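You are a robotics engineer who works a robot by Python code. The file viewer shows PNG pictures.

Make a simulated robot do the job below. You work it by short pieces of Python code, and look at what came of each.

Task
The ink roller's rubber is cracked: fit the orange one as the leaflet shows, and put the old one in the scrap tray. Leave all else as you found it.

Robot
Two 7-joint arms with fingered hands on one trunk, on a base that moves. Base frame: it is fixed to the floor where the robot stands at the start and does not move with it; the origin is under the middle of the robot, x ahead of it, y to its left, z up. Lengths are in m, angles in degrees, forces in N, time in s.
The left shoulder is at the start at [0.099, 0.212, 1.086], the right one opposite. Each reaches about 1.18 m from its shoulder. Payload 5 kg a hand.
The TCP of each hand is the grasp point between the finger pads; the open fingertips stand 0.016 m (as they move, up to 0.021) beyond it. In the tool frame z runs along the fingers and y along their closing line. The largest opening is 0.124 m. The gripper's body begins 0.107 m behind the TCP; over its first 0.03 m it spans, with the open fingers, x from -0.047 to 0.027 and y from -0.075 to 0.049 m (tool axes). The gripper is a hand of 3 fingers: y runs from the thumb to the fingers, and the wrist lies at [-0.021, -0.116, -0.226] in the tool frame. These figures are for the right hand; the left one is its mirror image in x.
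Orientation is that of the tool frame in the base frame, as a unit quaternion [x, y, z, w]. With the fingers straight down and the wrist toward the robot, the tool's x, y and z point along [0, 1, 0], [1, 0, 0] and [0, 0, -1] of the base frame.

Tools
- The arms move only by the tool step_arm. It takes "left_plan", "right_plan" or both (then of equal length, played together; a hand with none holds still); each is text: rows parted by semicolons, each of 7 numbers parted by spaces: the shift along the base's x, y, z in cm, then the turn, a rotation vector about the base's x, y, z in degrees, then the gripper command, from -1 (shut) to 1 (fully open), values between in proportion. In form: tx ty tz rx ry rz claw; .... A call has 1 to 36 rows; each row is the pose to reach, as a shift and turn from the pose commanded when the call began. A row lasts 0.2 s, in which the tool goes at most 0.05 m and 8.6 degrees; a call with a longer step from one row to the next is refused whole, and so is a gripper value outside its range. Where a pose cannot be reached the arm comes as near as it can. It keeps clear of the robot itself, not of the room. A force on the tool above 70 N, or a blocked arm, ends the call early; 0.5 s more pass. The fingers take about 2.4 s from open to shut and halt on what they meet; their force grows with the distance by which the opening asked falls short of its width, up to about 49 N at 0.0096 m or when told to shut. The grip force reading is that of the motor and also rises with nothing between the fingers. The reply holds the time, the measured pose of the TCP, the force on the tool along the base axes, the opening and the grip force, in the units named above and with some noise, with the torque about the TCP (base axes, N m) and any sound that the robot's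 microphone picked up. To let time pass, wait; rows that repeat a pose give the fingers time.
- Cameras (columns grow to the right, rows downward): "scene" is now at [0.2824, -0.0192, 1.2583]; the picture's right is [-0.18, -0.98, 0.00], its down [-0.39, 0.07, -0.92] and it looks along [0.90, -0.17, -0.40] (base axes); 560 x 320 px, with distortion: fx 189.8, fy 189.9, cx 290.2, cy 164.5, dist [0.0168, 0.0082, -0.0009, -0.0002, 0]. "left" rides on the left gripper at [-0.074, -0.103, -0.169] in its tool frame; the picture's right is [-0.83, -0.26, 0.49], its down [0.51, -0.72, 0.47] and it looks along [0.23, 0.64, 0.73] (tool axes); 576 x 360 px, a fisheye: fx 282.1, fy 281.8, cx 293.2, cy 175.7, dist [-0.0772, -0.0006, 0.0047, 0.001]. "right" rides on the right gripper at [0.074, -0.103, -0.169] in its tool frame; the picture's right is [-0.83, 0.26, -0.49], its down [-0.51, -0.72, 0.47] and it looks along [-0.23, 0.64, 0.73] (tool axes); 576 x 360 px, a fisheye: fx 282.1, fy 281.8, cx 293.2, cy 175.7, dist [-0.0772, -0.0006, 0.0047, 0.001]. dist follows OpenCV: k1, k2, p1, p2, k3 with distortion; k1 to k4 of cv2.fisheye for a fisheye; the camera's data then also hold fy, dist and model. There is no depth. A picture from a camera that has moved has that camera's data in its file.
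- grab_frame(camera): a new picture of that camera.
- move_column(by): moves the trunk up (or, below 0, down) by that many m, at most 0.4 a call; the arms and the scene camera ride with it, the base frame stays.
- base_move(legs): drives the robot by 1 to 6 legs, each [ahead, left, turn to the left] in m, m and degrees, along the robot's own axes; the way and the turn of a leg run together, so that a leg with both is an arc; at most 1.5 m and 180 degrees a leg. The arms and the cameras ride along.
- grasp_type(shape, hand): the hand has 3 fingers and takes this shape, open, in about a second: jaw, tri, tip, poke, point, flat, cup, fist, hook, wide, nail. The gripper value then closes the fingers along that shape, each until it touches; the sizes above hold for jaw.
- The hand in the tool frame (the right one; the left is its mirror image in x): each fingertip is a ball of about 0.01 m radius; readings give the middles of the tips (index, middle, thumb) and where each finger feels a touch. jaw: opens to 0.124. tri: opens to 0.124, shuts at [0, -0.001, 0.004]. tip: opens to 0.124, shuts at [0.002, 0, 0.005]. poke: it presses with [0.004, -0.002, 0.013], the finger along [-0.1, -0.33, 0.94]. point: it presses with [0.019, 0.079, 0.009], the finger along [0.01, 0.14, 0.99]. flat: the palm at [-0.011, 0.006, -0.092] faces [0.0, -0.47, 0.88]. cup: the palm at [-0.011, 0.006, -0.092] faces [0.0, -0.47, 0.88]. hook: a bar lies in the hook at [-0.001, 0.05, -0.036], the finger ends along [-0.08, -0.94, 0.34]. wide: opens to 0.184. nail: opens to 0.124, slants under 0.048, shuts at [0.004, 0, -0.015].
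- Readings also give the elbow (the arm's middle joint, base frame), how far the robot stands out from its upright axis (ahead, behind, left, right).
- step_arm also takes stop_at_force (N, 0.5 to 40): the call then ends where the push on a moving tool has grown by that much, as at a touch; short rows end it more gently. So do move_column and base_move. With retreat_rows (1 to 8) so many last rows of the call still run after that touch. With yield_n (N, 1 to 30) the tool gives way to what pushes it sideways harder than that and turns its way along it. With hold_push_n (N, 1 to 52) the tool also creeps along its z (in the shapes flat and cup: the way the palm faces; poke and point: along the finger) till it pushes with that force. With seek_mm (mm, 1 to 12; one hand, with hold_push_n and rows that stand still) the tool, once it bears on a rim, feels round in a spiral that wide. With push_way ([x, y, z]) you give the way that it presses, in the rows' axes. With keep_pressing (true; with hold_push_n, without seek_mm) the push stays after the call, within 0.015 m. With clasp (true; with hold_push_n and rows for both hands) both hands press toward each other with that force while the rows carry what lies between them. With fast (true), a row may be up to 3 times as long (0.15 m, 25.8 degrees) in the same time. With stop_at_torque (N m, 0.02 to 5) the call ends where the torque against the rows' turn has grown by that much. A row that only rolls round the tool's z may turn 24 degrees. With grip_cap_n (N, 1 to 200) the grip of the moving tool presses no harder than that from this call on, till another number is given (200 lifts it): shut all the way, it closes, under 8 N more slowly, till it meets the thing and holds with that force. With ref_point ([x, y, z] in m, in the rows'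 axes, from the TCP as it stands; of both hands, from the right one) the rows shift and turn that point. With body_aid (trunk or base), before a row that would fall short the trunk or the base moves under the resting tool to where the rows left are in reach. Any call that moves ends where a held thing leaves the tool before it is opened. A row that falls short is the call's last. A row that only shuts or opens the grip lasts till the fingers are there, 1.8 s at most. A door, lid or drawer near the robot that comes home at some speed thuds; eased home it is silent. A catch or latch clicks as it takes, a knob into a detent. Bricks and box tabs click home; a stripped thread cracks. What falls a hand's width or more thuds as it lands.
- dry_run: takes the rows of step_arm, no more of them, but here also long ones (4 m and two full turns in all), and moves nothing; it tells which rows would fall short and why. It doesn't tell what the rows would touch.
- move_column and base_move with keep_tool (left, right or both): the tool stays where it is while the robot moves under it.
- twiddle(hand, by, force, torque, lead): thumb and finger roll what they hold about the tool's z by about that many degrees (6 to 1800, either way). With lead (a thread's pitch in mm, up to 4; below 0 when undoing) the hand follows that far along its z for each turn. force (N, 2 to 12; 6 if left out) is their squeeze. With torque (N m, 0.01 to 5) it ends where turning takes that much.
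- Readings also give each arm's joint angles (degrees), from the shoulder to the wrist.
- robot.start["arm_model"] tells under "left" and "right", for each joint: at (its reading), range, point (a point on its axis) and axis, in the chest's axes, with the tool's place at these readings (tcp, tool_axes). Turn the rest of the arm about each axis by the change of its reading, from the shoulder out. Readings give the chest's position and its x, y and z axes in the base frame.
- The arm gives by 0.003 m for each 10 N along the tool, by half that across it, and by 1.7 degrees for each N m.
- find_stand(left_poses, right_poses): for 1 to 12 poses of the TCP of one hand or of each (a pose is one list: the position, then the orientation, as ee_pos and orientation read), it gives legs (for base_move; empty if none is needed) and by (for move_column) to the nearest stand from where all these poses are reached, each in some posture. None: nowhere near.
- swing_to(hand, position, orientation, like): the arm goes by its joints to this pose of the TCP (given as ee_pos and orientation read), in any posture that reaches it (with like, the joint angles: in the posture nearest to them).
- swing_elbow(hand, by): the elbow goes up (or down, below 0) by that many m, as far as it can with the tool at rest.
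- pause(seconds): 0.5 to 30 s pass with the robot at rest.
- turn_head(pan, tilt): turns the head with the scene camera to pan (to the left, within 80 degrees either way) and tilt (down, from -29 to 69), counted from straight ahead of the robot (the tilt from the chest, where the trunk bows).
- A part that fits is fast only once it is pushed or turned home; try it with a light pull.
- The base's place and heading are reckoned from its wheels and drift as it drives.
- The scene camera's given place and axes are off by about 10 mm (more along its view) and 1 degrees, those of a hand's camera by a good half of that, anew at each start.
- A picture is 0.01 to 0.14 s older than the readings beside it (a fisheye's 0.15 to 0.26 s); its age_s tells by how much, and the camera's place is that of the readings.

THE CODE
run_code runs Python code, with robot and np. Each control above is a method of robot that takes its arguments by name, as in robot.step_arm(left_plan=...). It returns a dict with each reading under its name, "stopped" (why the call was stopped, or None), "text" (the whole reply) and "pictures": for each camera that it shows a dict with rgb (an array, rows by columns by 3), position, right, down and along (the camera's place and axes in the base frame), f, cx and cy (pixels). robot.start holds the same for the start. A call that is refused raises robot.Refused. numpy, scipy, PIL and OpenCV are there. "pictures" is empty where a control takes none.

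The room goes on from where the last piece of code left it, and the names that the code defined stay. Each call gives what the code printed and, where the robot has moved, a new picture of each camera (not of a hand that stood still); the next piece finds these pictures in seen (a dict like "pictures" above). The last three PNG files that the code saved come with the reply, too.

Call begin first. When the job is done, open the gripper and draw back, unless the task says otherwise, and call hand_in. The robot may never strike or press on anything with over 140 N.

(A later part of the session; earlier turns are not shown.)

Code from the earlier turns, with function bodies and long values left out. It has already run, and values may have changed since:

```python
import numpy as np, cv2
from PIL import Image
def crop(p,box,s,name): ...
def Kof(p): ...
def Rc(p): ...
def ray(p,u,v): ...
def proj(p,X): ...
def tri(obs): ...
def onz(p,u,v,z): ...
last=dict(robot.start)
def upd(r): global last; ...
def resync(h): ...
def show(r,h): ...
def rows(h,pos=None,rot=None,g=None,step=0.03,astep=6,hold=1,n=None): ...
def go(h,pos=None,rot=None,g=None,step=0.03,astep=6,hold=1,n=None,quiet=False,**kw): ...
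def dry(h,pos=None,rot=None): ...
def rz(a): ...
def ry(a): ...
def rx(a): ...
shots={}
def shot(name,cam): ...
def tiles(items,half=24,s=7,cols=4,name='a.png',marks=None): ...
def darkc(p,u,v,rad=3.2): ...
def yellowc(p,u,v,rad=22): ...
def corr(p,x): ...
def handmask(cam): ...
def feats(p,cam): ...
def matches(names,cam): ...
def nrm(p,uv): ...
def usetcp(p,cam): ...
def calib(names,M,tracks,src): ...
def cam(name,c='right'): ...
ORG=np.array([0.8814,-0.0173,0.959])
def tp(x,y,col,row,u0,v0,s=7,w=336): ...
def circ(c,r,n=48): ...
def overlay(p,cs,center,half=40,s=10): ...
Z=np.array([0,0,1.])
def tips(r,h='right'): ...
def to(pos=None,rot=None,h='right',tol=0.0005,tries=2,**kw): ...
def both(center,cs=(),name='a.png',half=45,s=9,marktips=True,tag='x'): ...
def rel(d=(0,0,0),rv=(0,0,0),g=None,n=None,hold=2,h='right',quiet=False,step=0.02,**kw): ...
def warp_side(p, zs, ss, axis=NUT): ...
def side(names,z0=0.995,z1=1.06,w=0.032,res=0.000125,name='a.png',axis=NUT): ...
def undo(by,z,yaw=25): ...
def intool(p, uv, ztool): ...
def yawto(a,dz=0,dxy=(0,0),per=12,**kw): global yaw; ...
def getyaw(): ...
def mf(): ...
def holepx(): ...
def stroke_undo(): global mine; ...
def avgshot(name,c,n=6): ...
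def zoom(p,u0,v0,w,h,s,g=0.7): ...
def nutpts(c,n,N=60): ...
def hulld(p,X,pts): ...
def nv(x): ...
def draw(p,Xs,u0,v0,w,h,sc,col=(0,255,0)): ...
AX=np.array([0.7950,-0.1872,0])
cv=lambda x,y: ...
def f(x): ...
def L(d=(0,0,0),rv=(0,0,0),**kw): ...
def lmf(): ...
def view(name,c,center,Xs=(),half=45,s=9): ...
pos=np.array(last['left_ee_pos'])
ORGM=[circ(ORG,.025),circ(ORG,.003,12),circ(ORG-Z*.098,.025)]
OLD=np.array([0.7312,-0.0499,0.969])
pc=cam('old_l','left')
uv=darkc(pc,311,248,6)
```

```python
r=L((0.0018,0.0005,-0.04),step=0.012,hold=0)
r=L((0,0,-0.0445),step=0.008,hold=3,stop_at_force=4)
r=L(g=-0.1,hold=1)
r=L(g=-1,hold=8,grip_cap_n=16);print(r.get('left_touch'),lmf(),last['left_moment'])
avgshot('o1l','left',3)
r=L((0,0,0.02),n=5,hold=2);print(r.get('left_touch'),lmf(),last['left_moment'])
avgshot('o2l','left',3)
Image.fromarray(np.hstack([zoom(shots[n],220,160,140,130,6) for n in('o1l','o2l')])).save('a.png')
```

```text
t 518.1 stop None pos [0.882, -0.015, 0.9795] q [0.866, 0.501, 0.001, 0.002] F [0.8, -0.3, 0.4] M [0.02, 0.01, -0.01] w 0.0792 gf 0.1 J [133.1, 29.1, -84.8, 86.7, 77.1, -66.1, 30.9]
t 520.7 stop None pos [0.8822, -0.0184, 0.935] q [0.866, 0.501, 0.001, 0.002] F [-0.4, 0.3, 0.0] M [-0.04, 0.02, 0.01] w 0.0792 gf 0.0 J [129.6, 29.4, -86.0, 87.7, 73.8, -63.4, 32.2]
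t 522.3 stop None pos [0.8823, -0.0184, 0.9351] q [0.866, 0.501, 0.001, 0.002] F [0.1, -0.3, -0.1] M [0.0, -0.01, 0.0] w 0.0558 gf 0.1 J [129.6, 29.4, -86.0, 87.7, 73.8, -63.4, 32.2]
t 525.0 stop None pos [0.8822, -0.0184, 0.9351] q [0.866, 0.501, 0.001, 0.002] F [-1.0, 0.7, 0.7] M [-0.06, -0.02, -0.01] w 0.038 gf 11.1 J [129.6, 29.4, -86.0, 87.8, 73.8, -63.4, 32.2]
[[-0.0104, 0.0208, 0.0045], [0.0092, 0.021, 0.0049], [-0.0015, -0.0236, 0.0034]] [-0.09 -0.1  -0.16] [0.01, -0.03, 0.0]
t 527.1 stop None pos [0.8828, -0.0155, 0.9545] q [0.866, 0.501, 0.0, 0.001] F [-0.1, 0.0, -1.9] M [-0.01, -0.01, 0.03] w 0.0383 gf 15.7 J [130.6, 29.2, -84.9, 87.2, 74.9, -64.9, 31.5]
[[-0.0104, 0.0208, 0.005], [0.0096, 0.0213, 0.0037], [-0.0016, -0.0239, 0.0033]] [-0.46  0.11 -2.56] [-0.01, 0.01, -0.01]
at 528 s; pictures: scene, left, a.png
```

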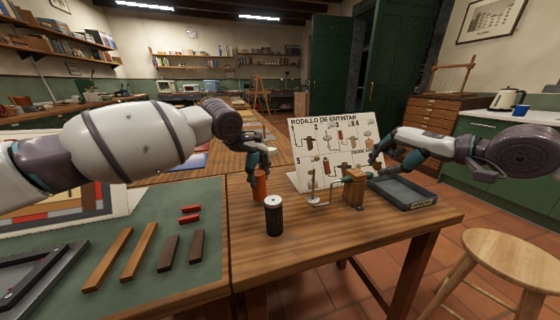

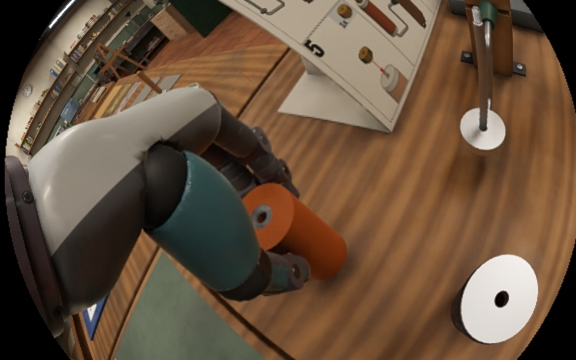

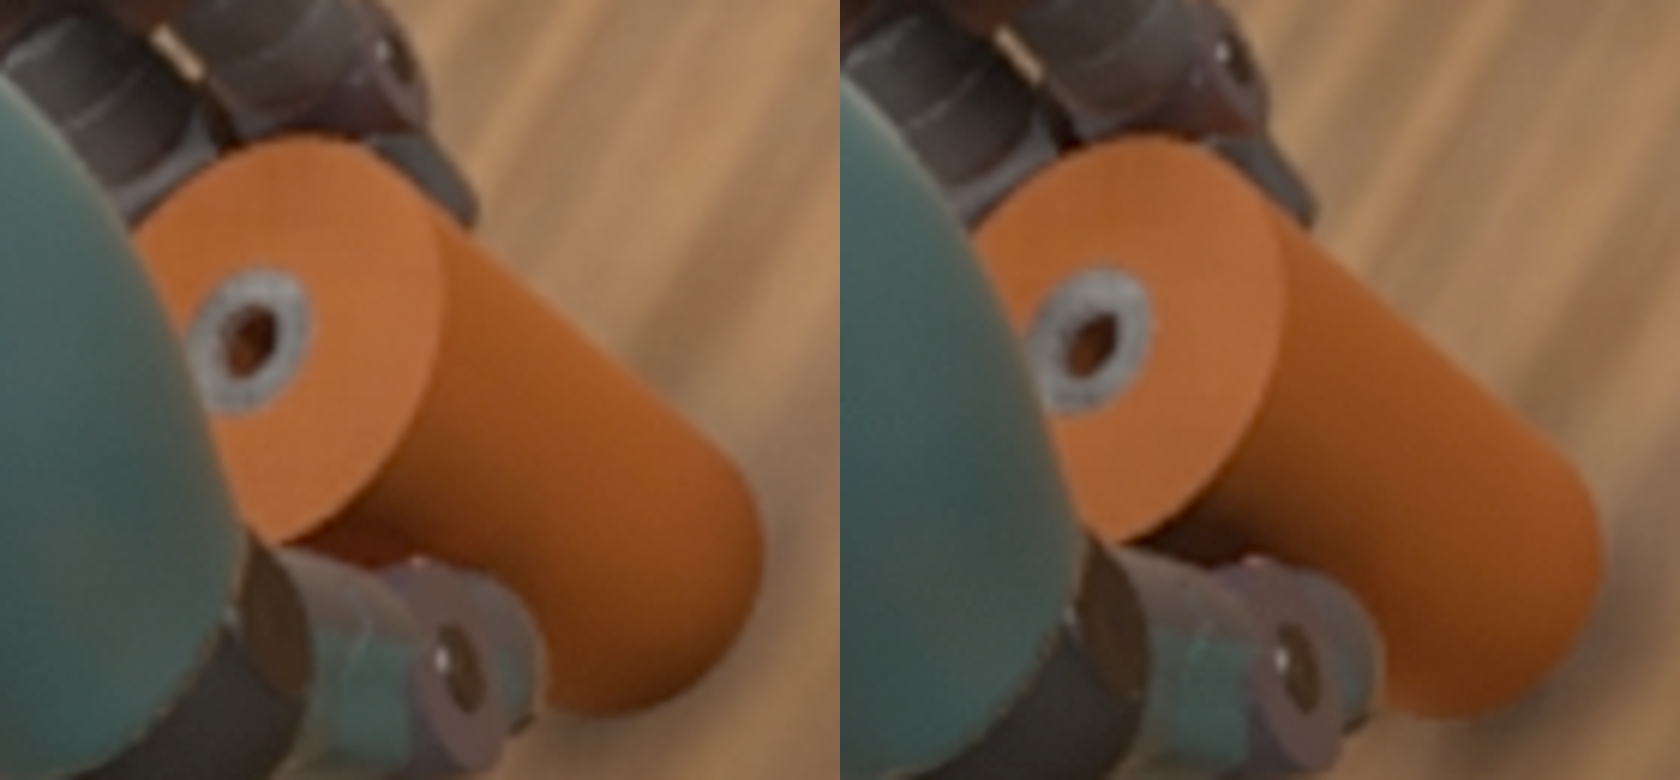

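```python
r=L((0,0,0.175),step=0.02,hold=0)
pos=np.array(last['left_ee_pos'])
r=L(np.array([0.7955,-0.1865,1.125])-pos,step=0.012,hold=2)
r=L((0,0,-0.013),n=4,hold=3,stop_at_force=3)
upd(robot.pause(seconds=.5));avgshot('o3l','left',4);avgshot('o3r','right',4)
def sideview(n,c,z0,z1,w=0.04,res=0.0002,axis=AX):
    zs=np.arange(z1,z0,-res);ss=np.arange(-w,w,res)
    im=(255*(warp_side(cam(n,c),zs,ss,axis)/255.)**0.7).astype(np.uint8)
    for z in np.arange(np.ceil(z0*100)/100,z1,0.01):
        y=int((z1-z)/res);cv2.line(im,(0,y),(14,y),(0,255,0),1);cv2.putText(im,'%.3f'%z,(16,y+4),0,0.4,(0,255,0),1)
        for s_ in(-0.025,0,0.025): cv2.circle(im,(int((s_+w)/res),y),1,(0,255,0),-1)
    return im
Image.fromarray(np.hstack([sideview('ref_r','right',0.96,1.15),sideview('o3r','right',0.96,1.15)])).save('a.png')
Image.fromarray(np.hstack([zoom(shots[n],230,170,160,130,5) for n in('ref_l','o3l')])).save('b.png')
```

```text
t 530.0 stop None pos [0.8831, -0.0157, 1.1299] q [0.866, 0.501, 0.0, 0.001] F [-0.5, -0.1, -5.0] M [-0.08, -0.03, 0.01] w 0.0381 gf 16.5 J [142.2, 25.4, -80.7, 78.0, 85.5, -74.8, 25.2]
t 534.1 stop None pos [0.7944, -0.1862, 1.1268] q [0.866, 0.501, 0.001, 0.002] F [1.2, 0.0, -2.0] M [-0.02, 0.03, 0.02] w 0.0381 gf 15.8 J [144.9, 13.4, -81.8, 83.2, 81.5, -76.5, 43.1]
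t 535.6 stop None pos [0.7959, -0.1853, 1.1131] q [0.866, 0.501, 0.001, 0.002] F [0.5, 0.3, -2.9] M [0.01, 0.0, 0.02] w 0.0381 gf 15.9 J [143.9, 13.7, -82.1, 84.0, 80.6, -75.9, 43.6]
at 536 s; pictures: scene, left, a.png, b.png
```

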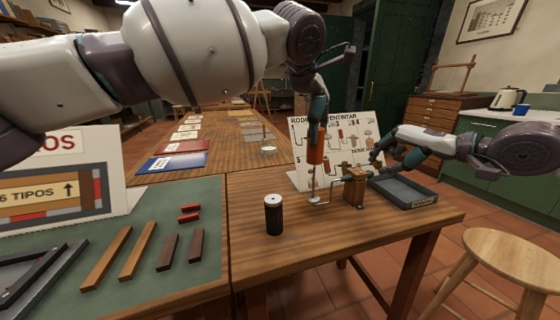

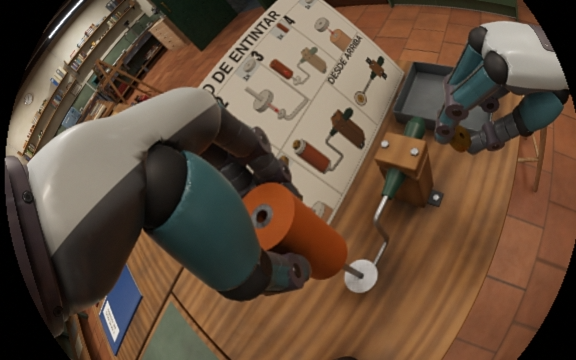

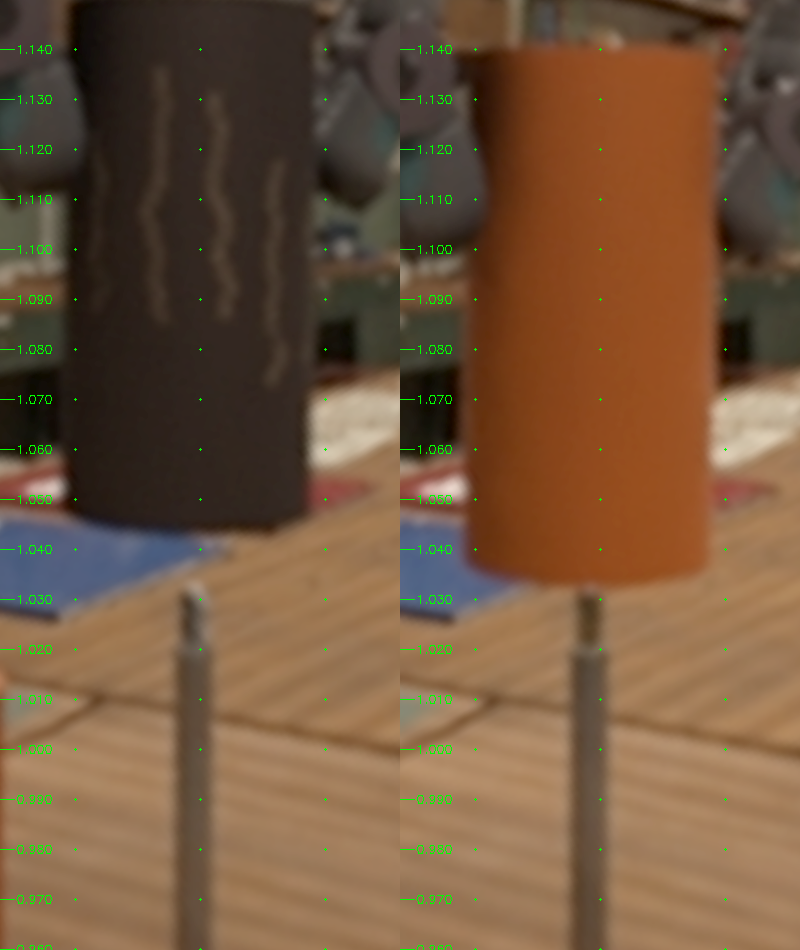

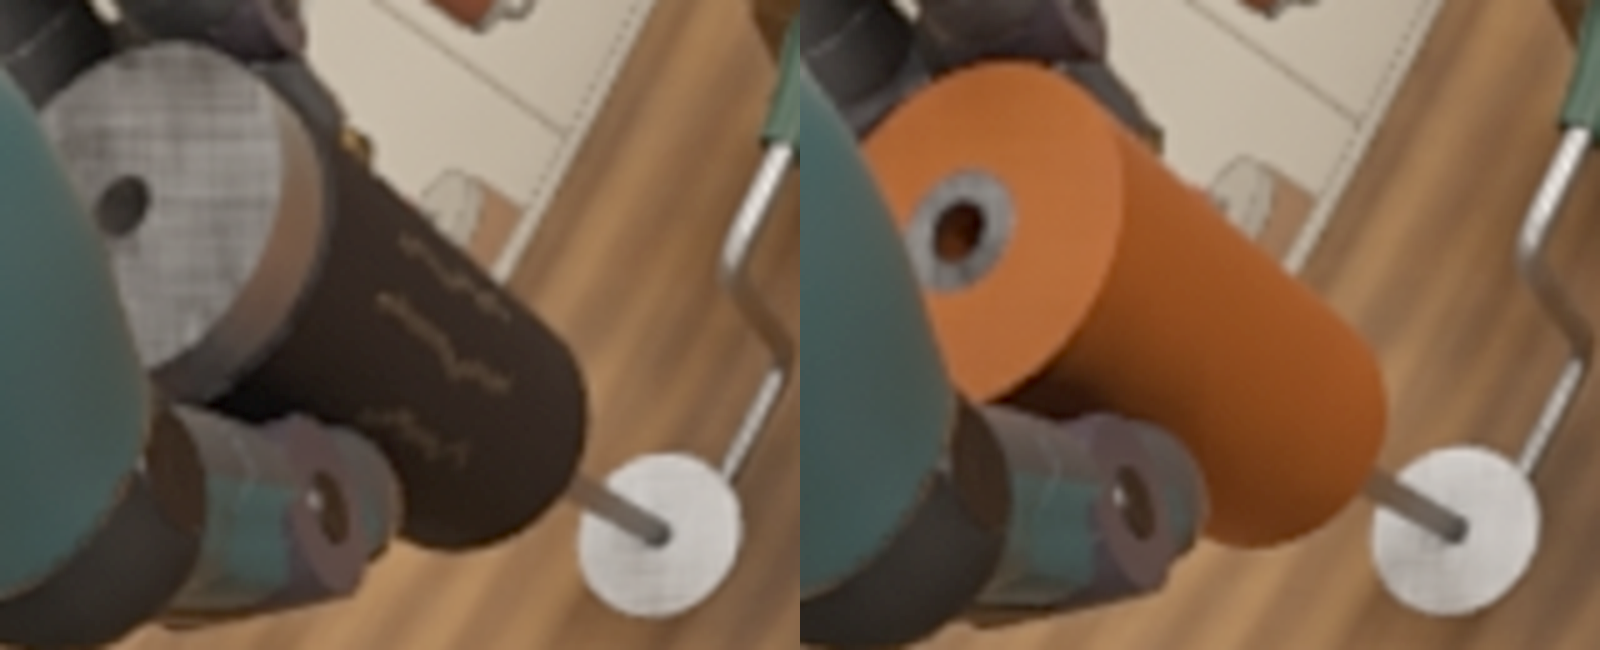

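```python
Image.fromarray(np.hstack([sideview('ref_l','left',0.86,1.10,res=0.00025),sideview('o3l','left',0.86,1.10,res=0.00025)])).save('a.png')
for c,n in(('left','o3l'),('right','o3r')):
    d=AX-cam(n,c)['position'];d[2]=0;d/=np.linalg.norm(d);print(c,'picture right =',d[1],-d[0])
```

```text
left picture right = 0.08919906694083363 -0.9960138184065944
right picture right = 0.5974274348764694 -0.8019229763867114
at 536 s; pictures: a.png
```

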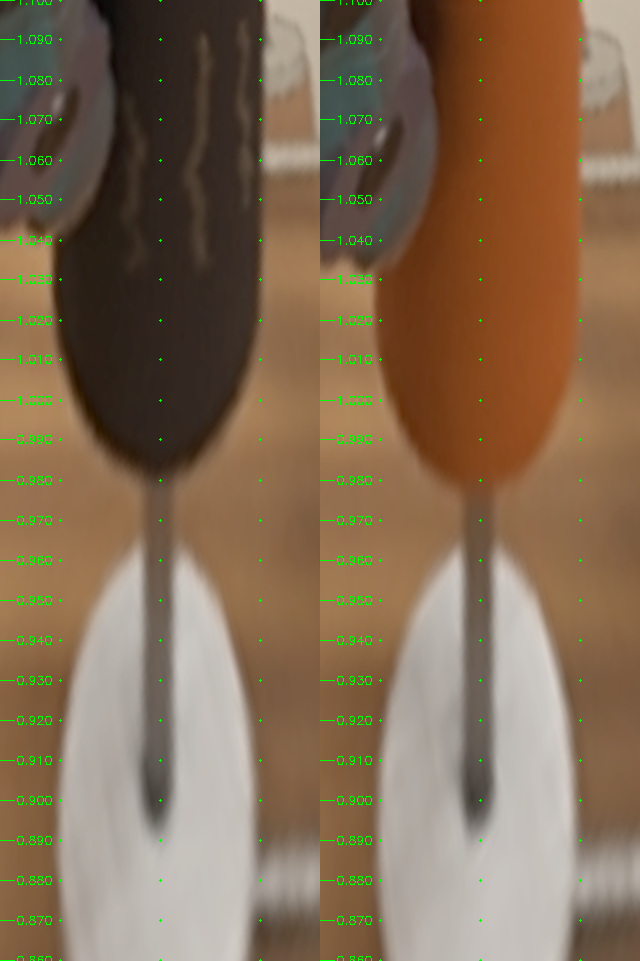

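```python
print(lmf())
r=L((0,0,-0.012),n=12,hold=1,stop_at_force=3);print(lmf())
if not r['stopped']:
    r=L((0,0,-0.014),n=14,hold=1,stop_at_force=3);print(lmf())
avgshot('o4r','right',2)
Image.fromarray(np.hstack([sideview('o3r','right',0.96,1.15),sideview('o4r','right',0.96,1.15)])).save('a.png')
```

```text
[-0.15  0.12 -2.12]
t 539.5 stop None pos [0.7943, -0.1859, 1.0987] q [0.866, 0.501, 0.001, 0.002] F [-0.6, 0.2, -2.2] M [0.01, -0.04, 0.01] w 0.0381 gf 15.9 J [143.2, 14.1, -83.5, 85.2, 80.0, -74.6, 44.6]
[-0.32  0.08 -2.03]
t 543.3 stop None pos [0.7955, -0.1878, 1.0867] q [0.866, 0.501, 0.0, 0.001] F [-0.8, -0.3, -2.4] M [0.05, -0.01, 0.01] w 0.0391 gf 16.5 J [142.3, 14.2, -83.7, 85.9, 79.1, -74.1, 45.2]
[-0.07 -0.18 -2.53]
at 544 s; pictures: scene, left, a.png
```

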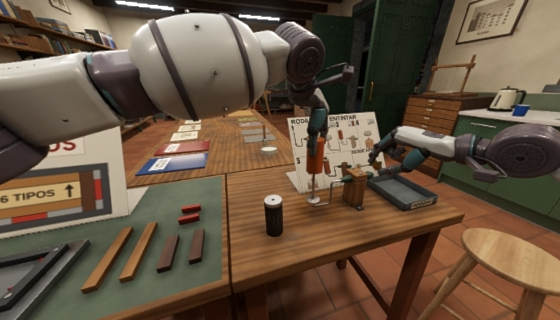

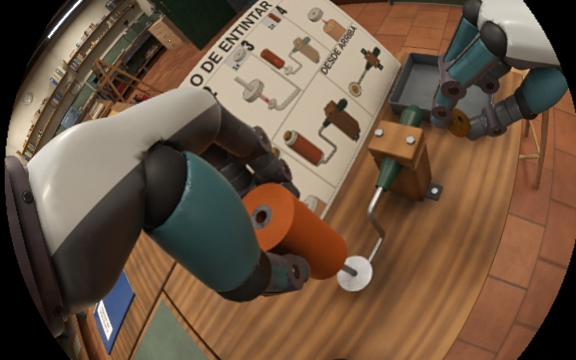

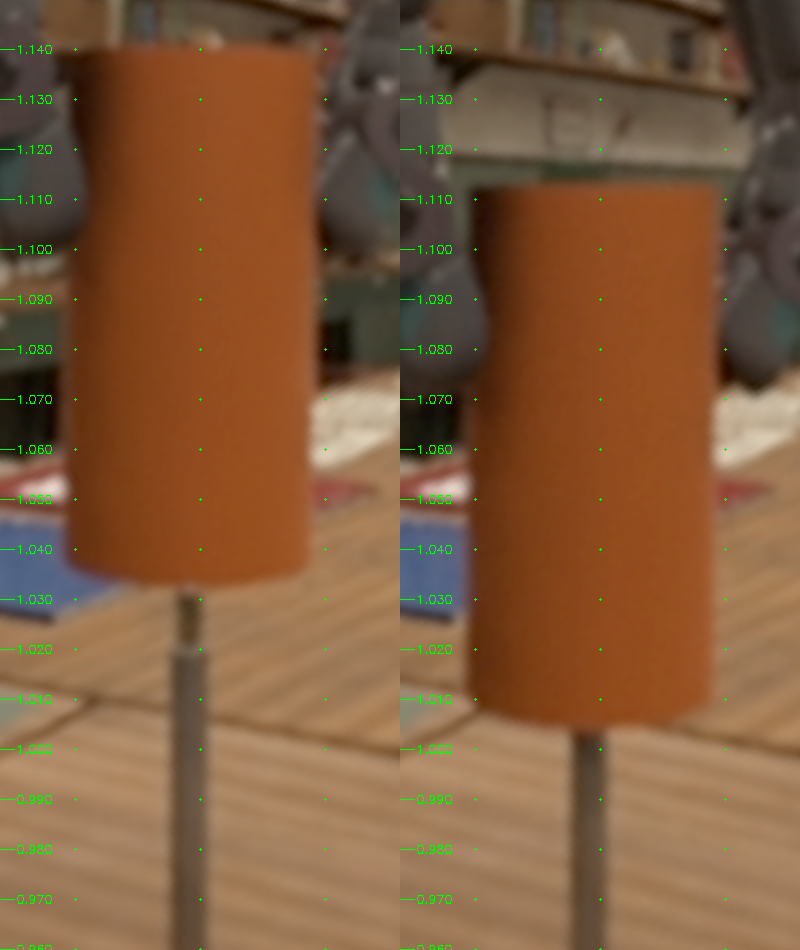

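```python
for dz in(-0.03,-0.03,-0.03):
    r=L((0,0,dz),n=8,hold=1,stop_at_force=5,quiet=True);print(r['stopped'],r['left_ee_pos'],lmf(),last['left_moment'])
    if r['stopped']: break
if not r['stopped']:
    r=L((0,0,-0.017),n=17,hold=1,stop_at_force=5);print(lmf())
avgshot('o5r','right',2)
Image.fromarray(np.hstack([sideview('w0r','right',0.87,1.05),sideview('o5r','right',0.87,1.05)])).save('a.png')
```

```text
None [0.7969, -0.1865, 1.0546] [-0.17 -0.14 -2.1 ] [-0.04, 0.01, 0.0]
None [0.7956, -0.1859, 1.0278] [ 0.5   0.72 -2.42] [0.01, -0.01, -0.03]
None [0.7956, -0.1865, 0.9971] [ 2.82  1.7  -0.9 ] [-0.02, 0.01, 0.02]
t 555.2 stop stopped in row 12 (left hand): the force on the tool changed by as much as was asked; the commanded pose now lies on the row's line, as far along as the tool got pos [0.795, -0.1844, 0.9833] q [0.866, 0.501, 0.0, 0.001] F [1.1, 0.4, -0.6] M [0.01, 0.02, 0.03] w 0.0394 gf 16.6 J [137.1, 15.8, -88.0, 90.9, 72.7, -69.3, 49.7]
[0.63 0.73 0.27]
at 556 s; pictures: scene, right, left, a.png
```

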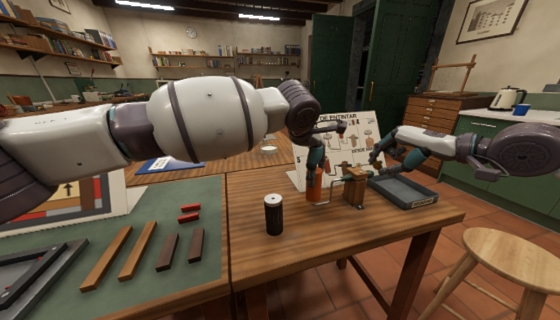

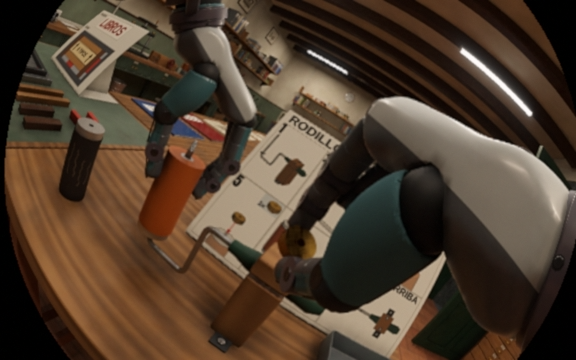

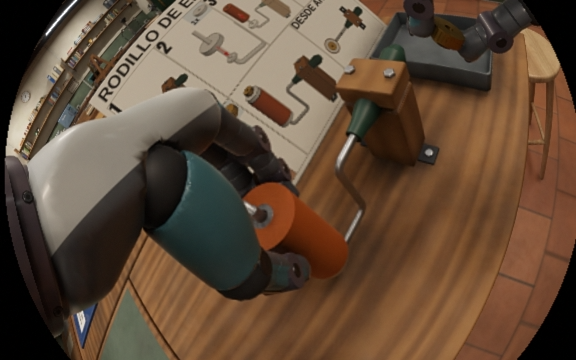

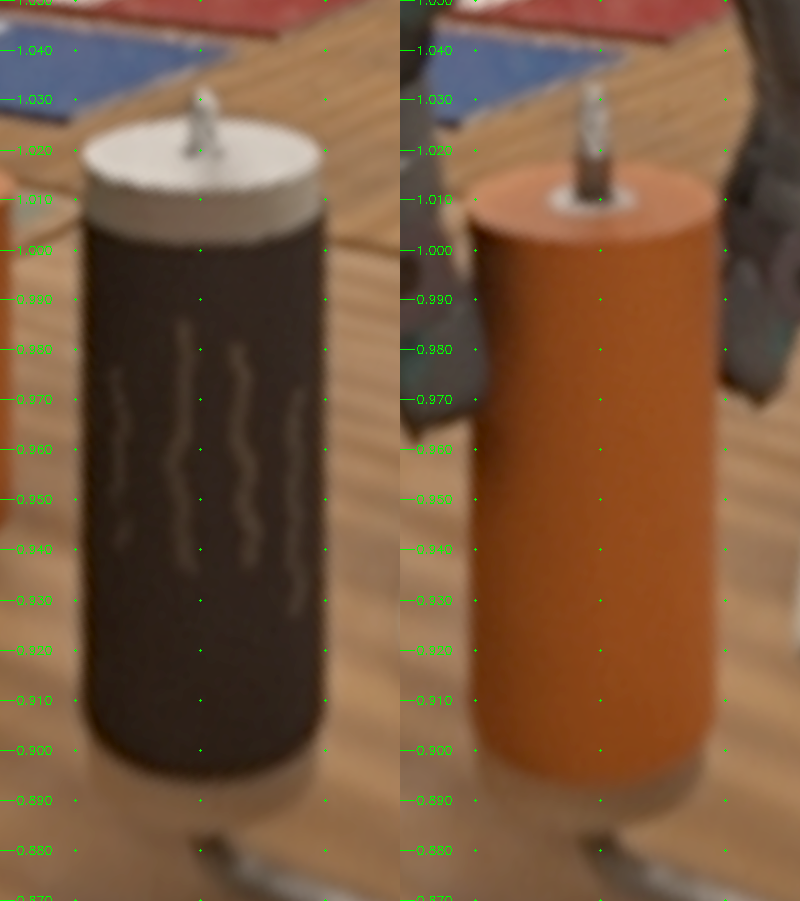

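```python
r=L((0,0,-0.0008),n=2,hold=2);print(lmf())
r=L(g=-0.1,hold=3);r=L(g=0.2,hold=2)
r=L((0,0,0.085),step=0.012,hold=0)
pos=np.array(last['left_ee_pos'])
r=L(np.array([0.7295,-0.051,pos[2]])-pos,step=0.015,hold=0)
r=L((0,0,1.0-pos[2]),step=0.012,hold=3);upd(robot.pause(seconds=.5));avgshot('v1l','left',3);avgshot('v1r','right',3)
obs=[]
for n,g in(('old_l',(310.5,247.8)),('org_l',(480,304)),('o2l',(502,299)),('v1l',None)):
    pc=cam(n,'left');g=proj(pc,[0.7274,-0.0519,0.969])[0] if g is None else g
    uv=darkc(pc,*g,7);uv=darkc(pc,*uv,6);obs.append((pc,*uv));print(n,uv,onz(pc,*uv,0.9695))
WH,res=tri(obs);print(WH,res)
Image.fromarray(np.hstack([sideview('v1r','right',0.85,1.03,w=0.06,axis=WH),cv2.resize(view('v1l','left',WH,[circ(WH,.0238)],60,7),(900,900))[:len(np.arange(1.03,0.85,-0.0002))]])[:900]).save('a.png')
```

```text
t 556.7 stop None pos [0.7951, -0.1847, 0.9834] q [0.866, 0.501, 0.001, 0.002] F [-1.3, 0.6, -0.1] M [0.01, -0.01, -0.01] w 0.0387 gf 16.1 J [137.0, 15.8, -87.9, 90.9, 72.7, -69.2, 49.8]
[ 0.14 -0.24  0.39]
t 559.3 stop None pos [0.7953, -0.1855, 0.9836] q [0.866, 0.501, 0.001, 0.002] F [0.0, 0.5, -0.3] M [0.0, 0.01, 0.0] w 0.0551 gf 0.0 J [137.0, 15.8, -88.0, 90.9, 72.6, -69.2, 49.8]
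t 560.5 stop None pos [0.7953, -0.1854, 0.9836] q [0.866, 0.501, 0.001, 0.002] F [0.5, 0.3, -0.3] M [-0.03, -0.06, -0.02] w 0.0721 gf 0.0 J [137.0, 15.8, -88.0, 90.9, 72.6, -69.2, 49.8]
t 562.6 stop None pos [0.7964, -0.1873, 1.0685] q [0.866, 0.501, 0.001, 0.002] F [0.1, 0.2, -1.0] M [-0.03, 0.0, -0.01] w 0.0722 gf 0.1 J [142.1, 14.5, -84.5, 86.8, 78.5, -73.3, 45.9]
t 565.6 stop None pos [0.7267, -0.051, 1.0672] q [0.866, 0.5, 0.0, 0.0] F [-0.7, 0.7, -1.9] M [-0.05, -0.06, -0.01] w 0.0722 gf 0.0 J [141.8, 32.3, -82.1, 106.8, 80.2, -75.8, 47.9]
t 567.5 stop None pos [0.7294, -0.0507, 0.9996] q [0.866, 0.5, 0.0, 0.002] F [0.6, 0.6, 0.0] M [-0.01, 0.03, -0.02] w 0.0722 gf 0.1 J [138.0, 33.4, -85.5, 109.9, 74.7, -72.0, 50.6]
old_l (np.float64(310.4890245787603), np.float64(247.7889936620807)) [ 0.7271 -0.0519  0.9695]
org_l (np.float64(479.8917258971248), np.float64(303.98046014017183)) [ 0.7264 -0.0512  0.9695]
o2l (np.float64(498.44198078344414), np.float64(300.7590539541759)) [ 0.7282 -0.0498  0.9695]
v1l (np.float64(299.54422408121064), np.float64(239.97692452298153)) [ 0.7274 -0.0515  0.9695]
[ 0.7274 -0.0511  0.9689] [0.0008, 0.0011, 0.0014, 0.0005]
Traceback (most recent call last):
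  File "code56", line 13, in <module>
    Image.fromarray(np.hstack([sideview('v1r','right',0.85,1.03,w=0.06,axis=WH),cv2.resize(view('v1l','left',WH,[circ(WH,.0238)],60,7),(900,900))[:len(np.arange(1.03,0.85,-0.0002))]])[:900]).save('a.png')
                    ~~~~~~~~~^^^^^^^^^^^^^^^^^^^^^^^^^^^^^^^^^^^^^^^^^^^^^^^^^^^^^^^^^^^^^^^^^^^^^^^^^^^^^^^^^^^^^^^^^^^^^^^^^^^^^^^^^^^^^^^^^^^^^^^^^^^^^^^^^^^^^^^^^^^^^^^^^^^^^^^^^^
ValueError: all the input array dimensions except for the concatenation axis must match exactly, but along dimension 0, the array at index 0 has size 901 and the array at index 1 has size 900
at 568 s; pictures: scene, left
```

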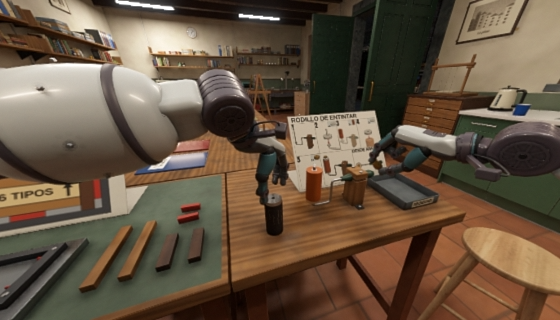

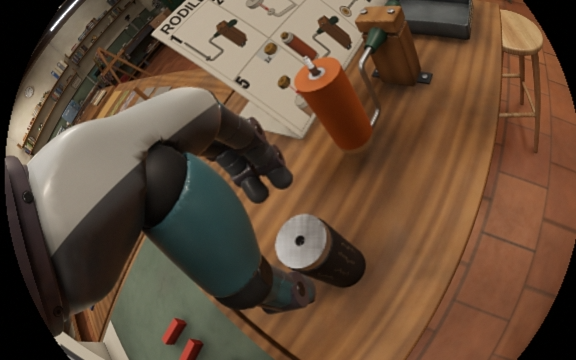

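```python
def hs(ims):
    h=max(i.shape[0] for i in ims);return np.hstack([np.pad(i,((0,h-i.shape[0]),(0,0),(0,0))) for i in ims])
r=L((-0.001,0.0005,-0.031),step=0.006,hold=2,stop_at_force=3)
r=L(g=-0.05,hold=3)
upd(robot.pause(seconds=.5));avgshot('v2l','left',3);avgshot('v2r','right',4);print(tips(last,'left'))
Image.fromarray(hs([sideview('v2r','right',0.92,1.02,w=0.06,axis=WH,res=0.00013),view('v2l','left',WH,[circ(WH,.0238)],60,6)])).save('a.png')
```

```text
t 569.8 stop None pos [0.7288, -0.052, 0.9693] q [0.866, 0.5, 0.0, 0.002] F [-0.3, 0.3, 0.2] M [0.0, -0.01, 0.01] w 0.0722 gf 0.0 J [135.9, 33.8, -86.5, 111.2, 71.9, -70.8, 51.8]
t 571.4 stop None pos [0.7283, -0.0519, 0.9693] q [0.866, 0.5, 0.0, 0.002] F [-1.0, -0.2, 0.4] M [0.0, 0.02, -0.01] w 0.0577 gf 0.0 J [135.8, 33.8, -86.5, 111.2, 71.9, -70.8, 51.8]
[[ 0.7566 -0.0814  0.9644]
 [ 0.7674 -0.0608  0.9644]
 [ 0.6939 -0.0319  0.9645]]
at 572 s; pictures: scene, left, a.png
```

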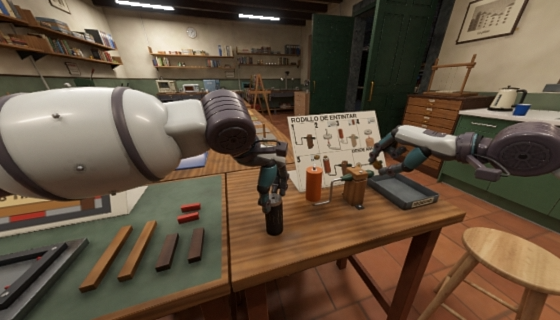

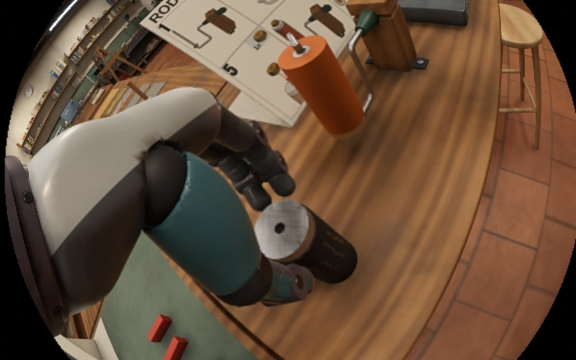

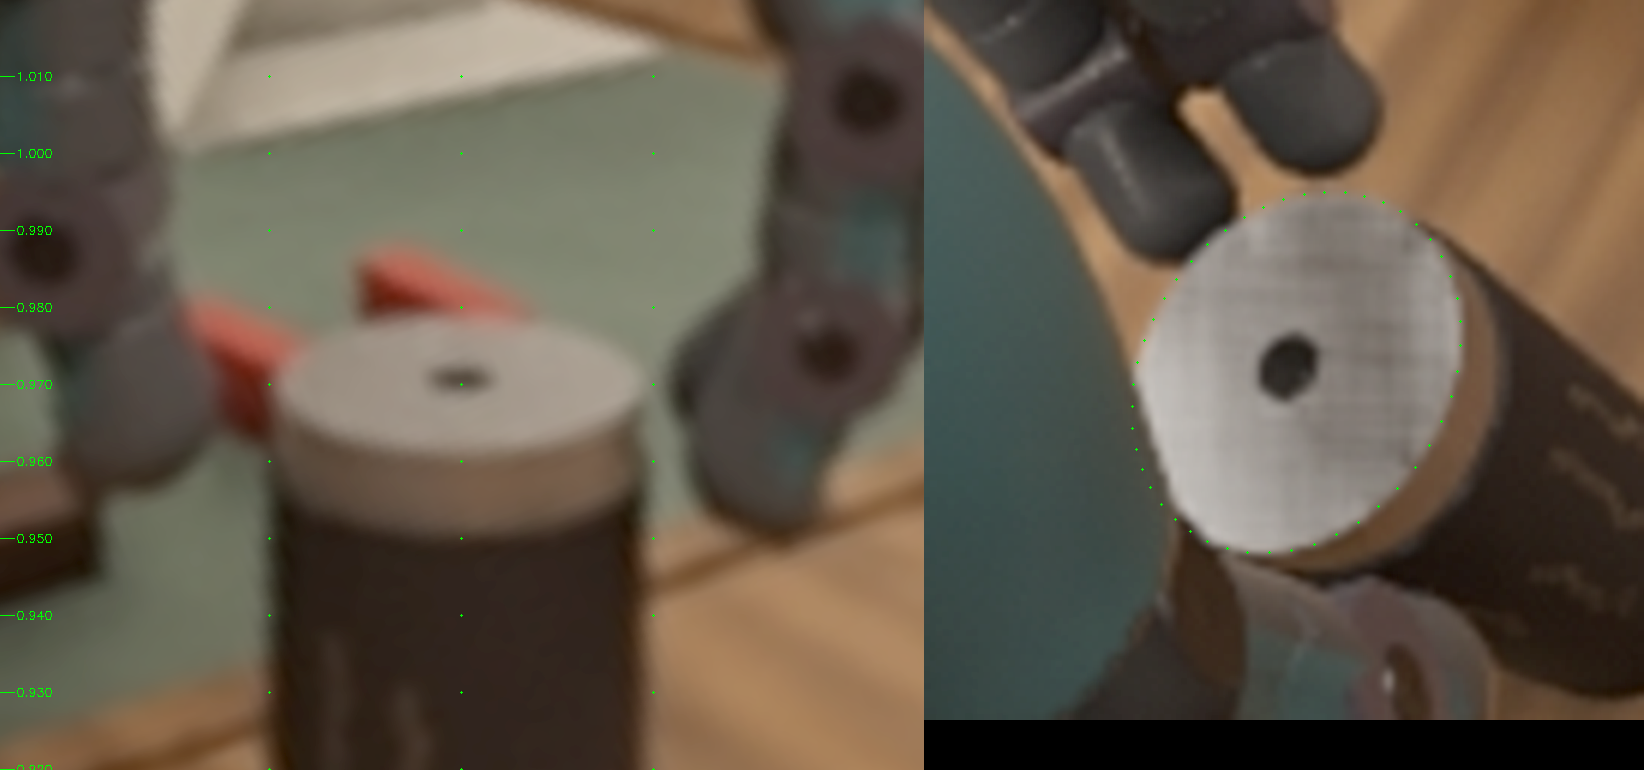

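```python
r=L(g=-1,hold=8,grip_cap_n=7);print(r.get('left_touch'),lmf(),last['left_grasp_force'],last['left_gripper_width'])
avgshot('v3r','right',3)
r=L((0,0,0.006),n=6,hold=2);print(r.get('left_touch'),lmf(),last['left_gripper_width'])
avgshot('v4r','right',3);p=avgshot('v4l','left',3);print(darkc(p,280,228,6))
Image.fromarray(hs([sideview(n,'right',0.92,1.02,w=0.055,axis=WH,res=0.00015) for n in('v3r','v4r')])).save('a.png')
```

```text
t 574.5 stop None pos [0.7285, -0.052, 0.9695] q [0.866, 0.5, 0.0, 0.002] F [0.6, -0.6, 0.1] M [-0.07, 0.0, 0.01] w 0.0381 gf 7.2 J [135.8, 33.8, -86.5, 111.2, 71.8, -70.8, 51.8]
[[-0.0095, 0.0225, 0.0068], [0.0087, 0.0205, 0.0054], [0.0007, -0.0219, 0.004]] [ 1.29 -1.11  0.61] 6.7 0.0381
t 576.8 stop None pos [0.7284, -0.0502, 0.9749] q [0.866, 0.5, 0.0, 0.002] F [1.4, 0.1, -0.8] M [-0.03, 0.03, 0.0] w 0.0391 gf 7.2 J [136.1, 33.8, -86.2, 111.0, 72.4, -71.2, 51.5]
[[-0.0089, 0.0211, 0.0047], [0.0091, 0.0219, 0.006], [0.0009, -0.0216, 0.0024]] [ 0.27  0.11 -0.6 ] 0.0391
(np.float64(279.57068502350575), np.float64(229.661573763152))
at 577 s; pictures: scene, left, a.png
```

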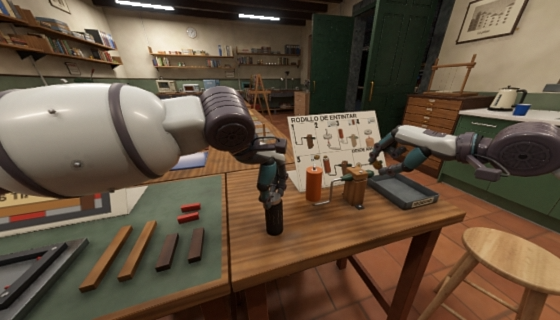

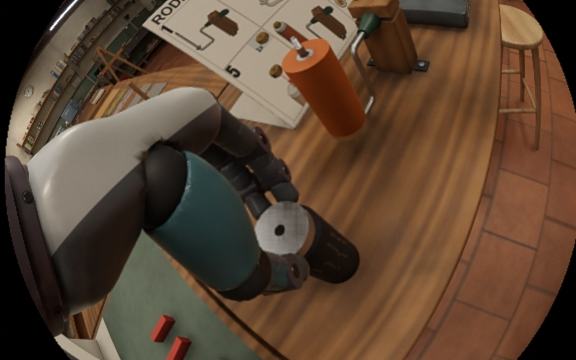

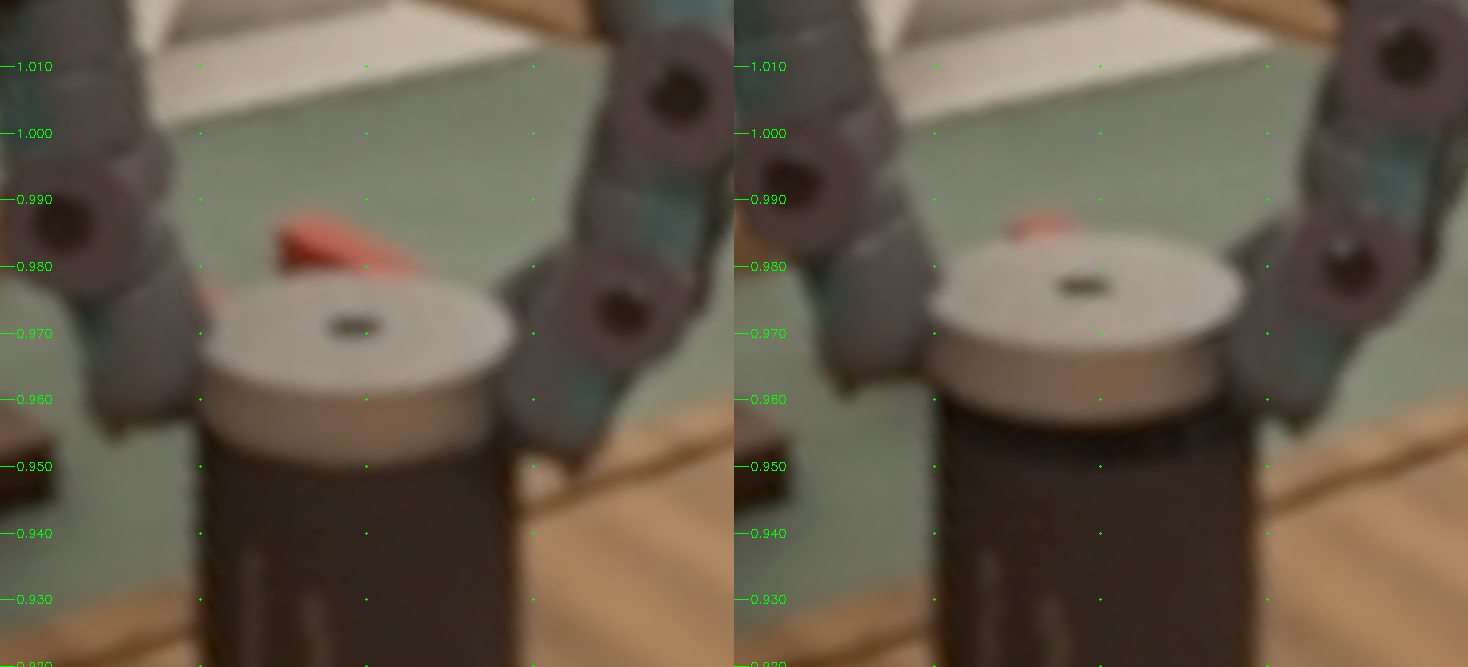

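```python
r=L((0,0,0.09),step=0.012,hold=0)
pos=np.array(last['left_ee_pos'])
r=L(np.array([0.7958,-0.1862,1.064])-pos,step=0.012,hold=2)
r=L((0,0,-0.014),n=5,hold=3,stop_at_force=2.5)
upd(robot.pause(seconds=.5));p=avgshot('v5l','left',4);avgshot('v5r','right',4);print(darkc(p,280,228,6))
Image.fromarray(hs([sideview('v5r','right',0.98,1.08,w=0.045,res=0.00013),sideview('v5l','left',0.90,1.08,w=0.045,res=0.00023),zoom(p,235,185,130,110,5)])).save('a.png')
```

```text
t 579.5 stop None pos [0.7289, -0.0507, 1.0659] q [0.866, 0.5, 0.0, 0.001] F [-1.1, 0.2, -0.7] M [-0.01, 0.0, -0.01] w 0.0372 gf 4.6 J [141.9, 32.6, -82.3, 106.8, 80.2, -75.6, 47.8]
t 582.8 stop None pos [0.7952, -0.1848, 1.0638] q [0.866, 0.5, 0.0, 0.002] F [-1.2, 0.0, -0.6] M [0.01, 0.02, 0.04] w 0.0371 gf 5.2 J [141.4, 14.8, -84.3, 87.4, 77.9, -73.4, 46.1]
t 584.5 stop None pos [0.7955, -0.1855, 1.0478] q [0.866, 0.5, 0.0, 0.002] F [-0.1, 0.2, -0.6] M [0.0, -0.02, 0.02] w 0.038 gf 5.3 J [140.5, 15.1, -84.6, 88.3, 76.8, -72.9, 46.9]
(np.float64(280.0056573275862), np.float64(230.03367456896552))
at 585 s; pictures: scene, left, a.png
```

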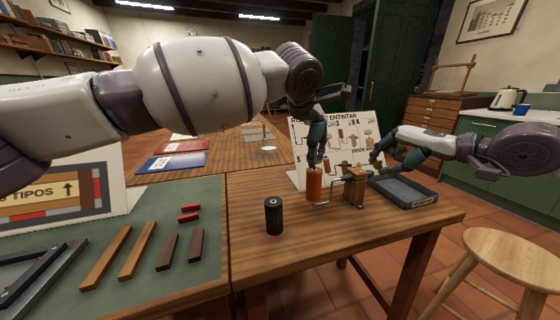

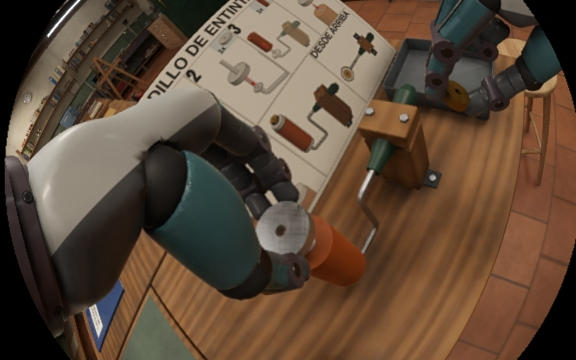

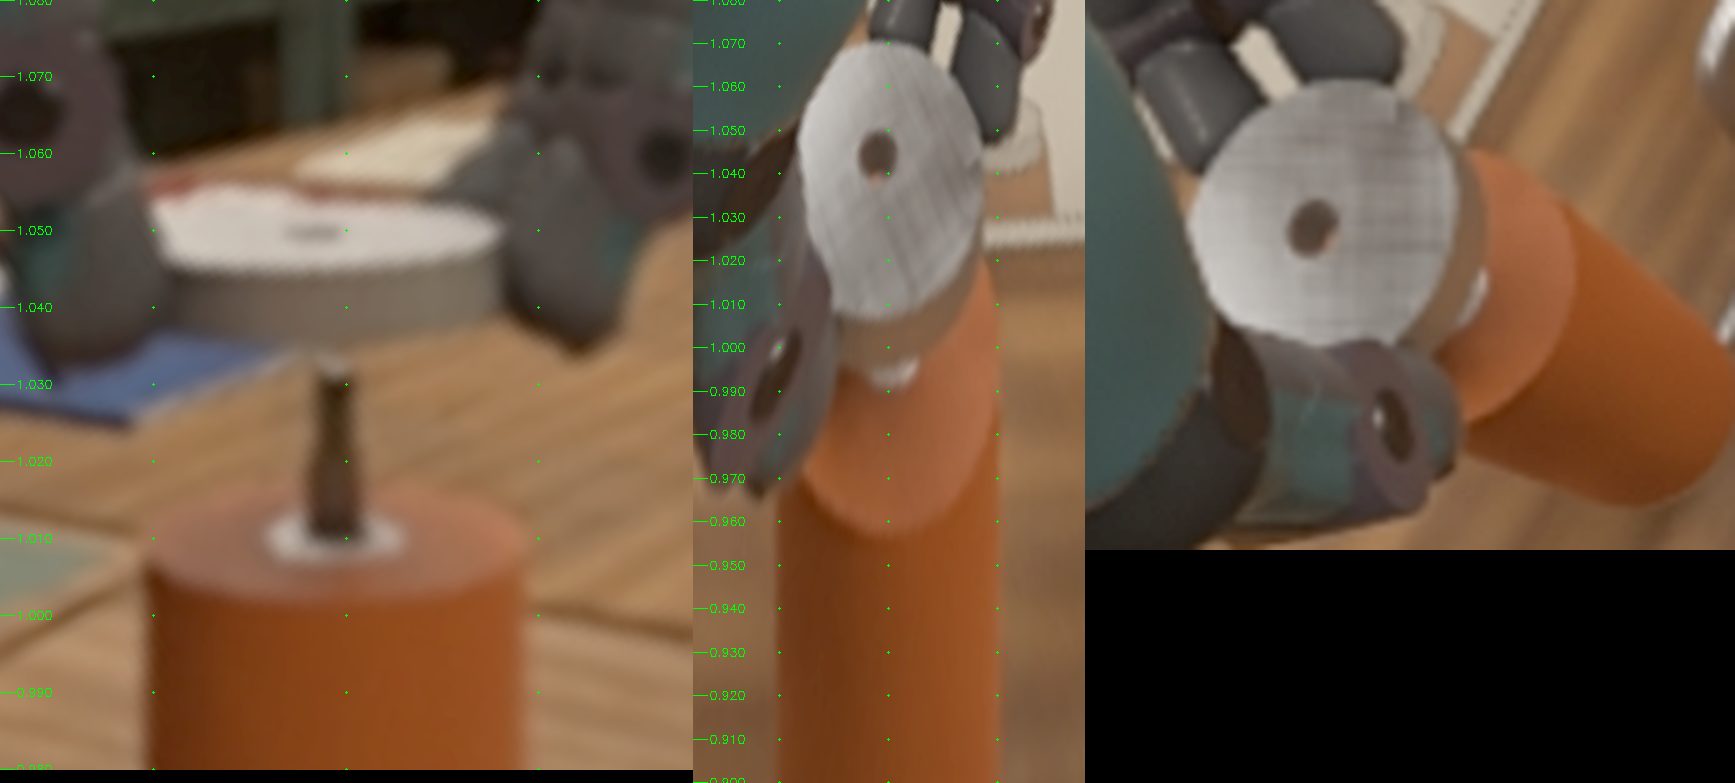

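```python
r=L((0.0024,-0.0022,-0.003),n=4,hold=3,stop_at_force=2.5)
upd(robot.pause(seconds=.5));p=avgshot('v5l','left',4);avgshot('v5r','right',4);print(darkc(p,280,228,6))
Image.fromarray(hs([sideview('v5r','right',0.98,1.08,w=0.045,res=0.00013),sideview('v5l','left',0.90,1.08,w=0.045,res=0.00023),zoom(p,235,185,130,110,5)])).save('a.png')
```

```text
t 586.9 stop None pos [0.7963, -0.1877, 1.0458] q [0.866, 0.5, 0.0, 0.002] F [-0.2, 0.0, -1.1] M [-0.02, -0.05, 0.0] w 0.0374 gf 4.7 J [140.4, 14.8, -85.2, 87.9, 76.8, -72.3, 46.9]
(np.float64(280.17729948846636), np.float64(229.48006949136183))
at 587 s; pictures: scene, a.png
```

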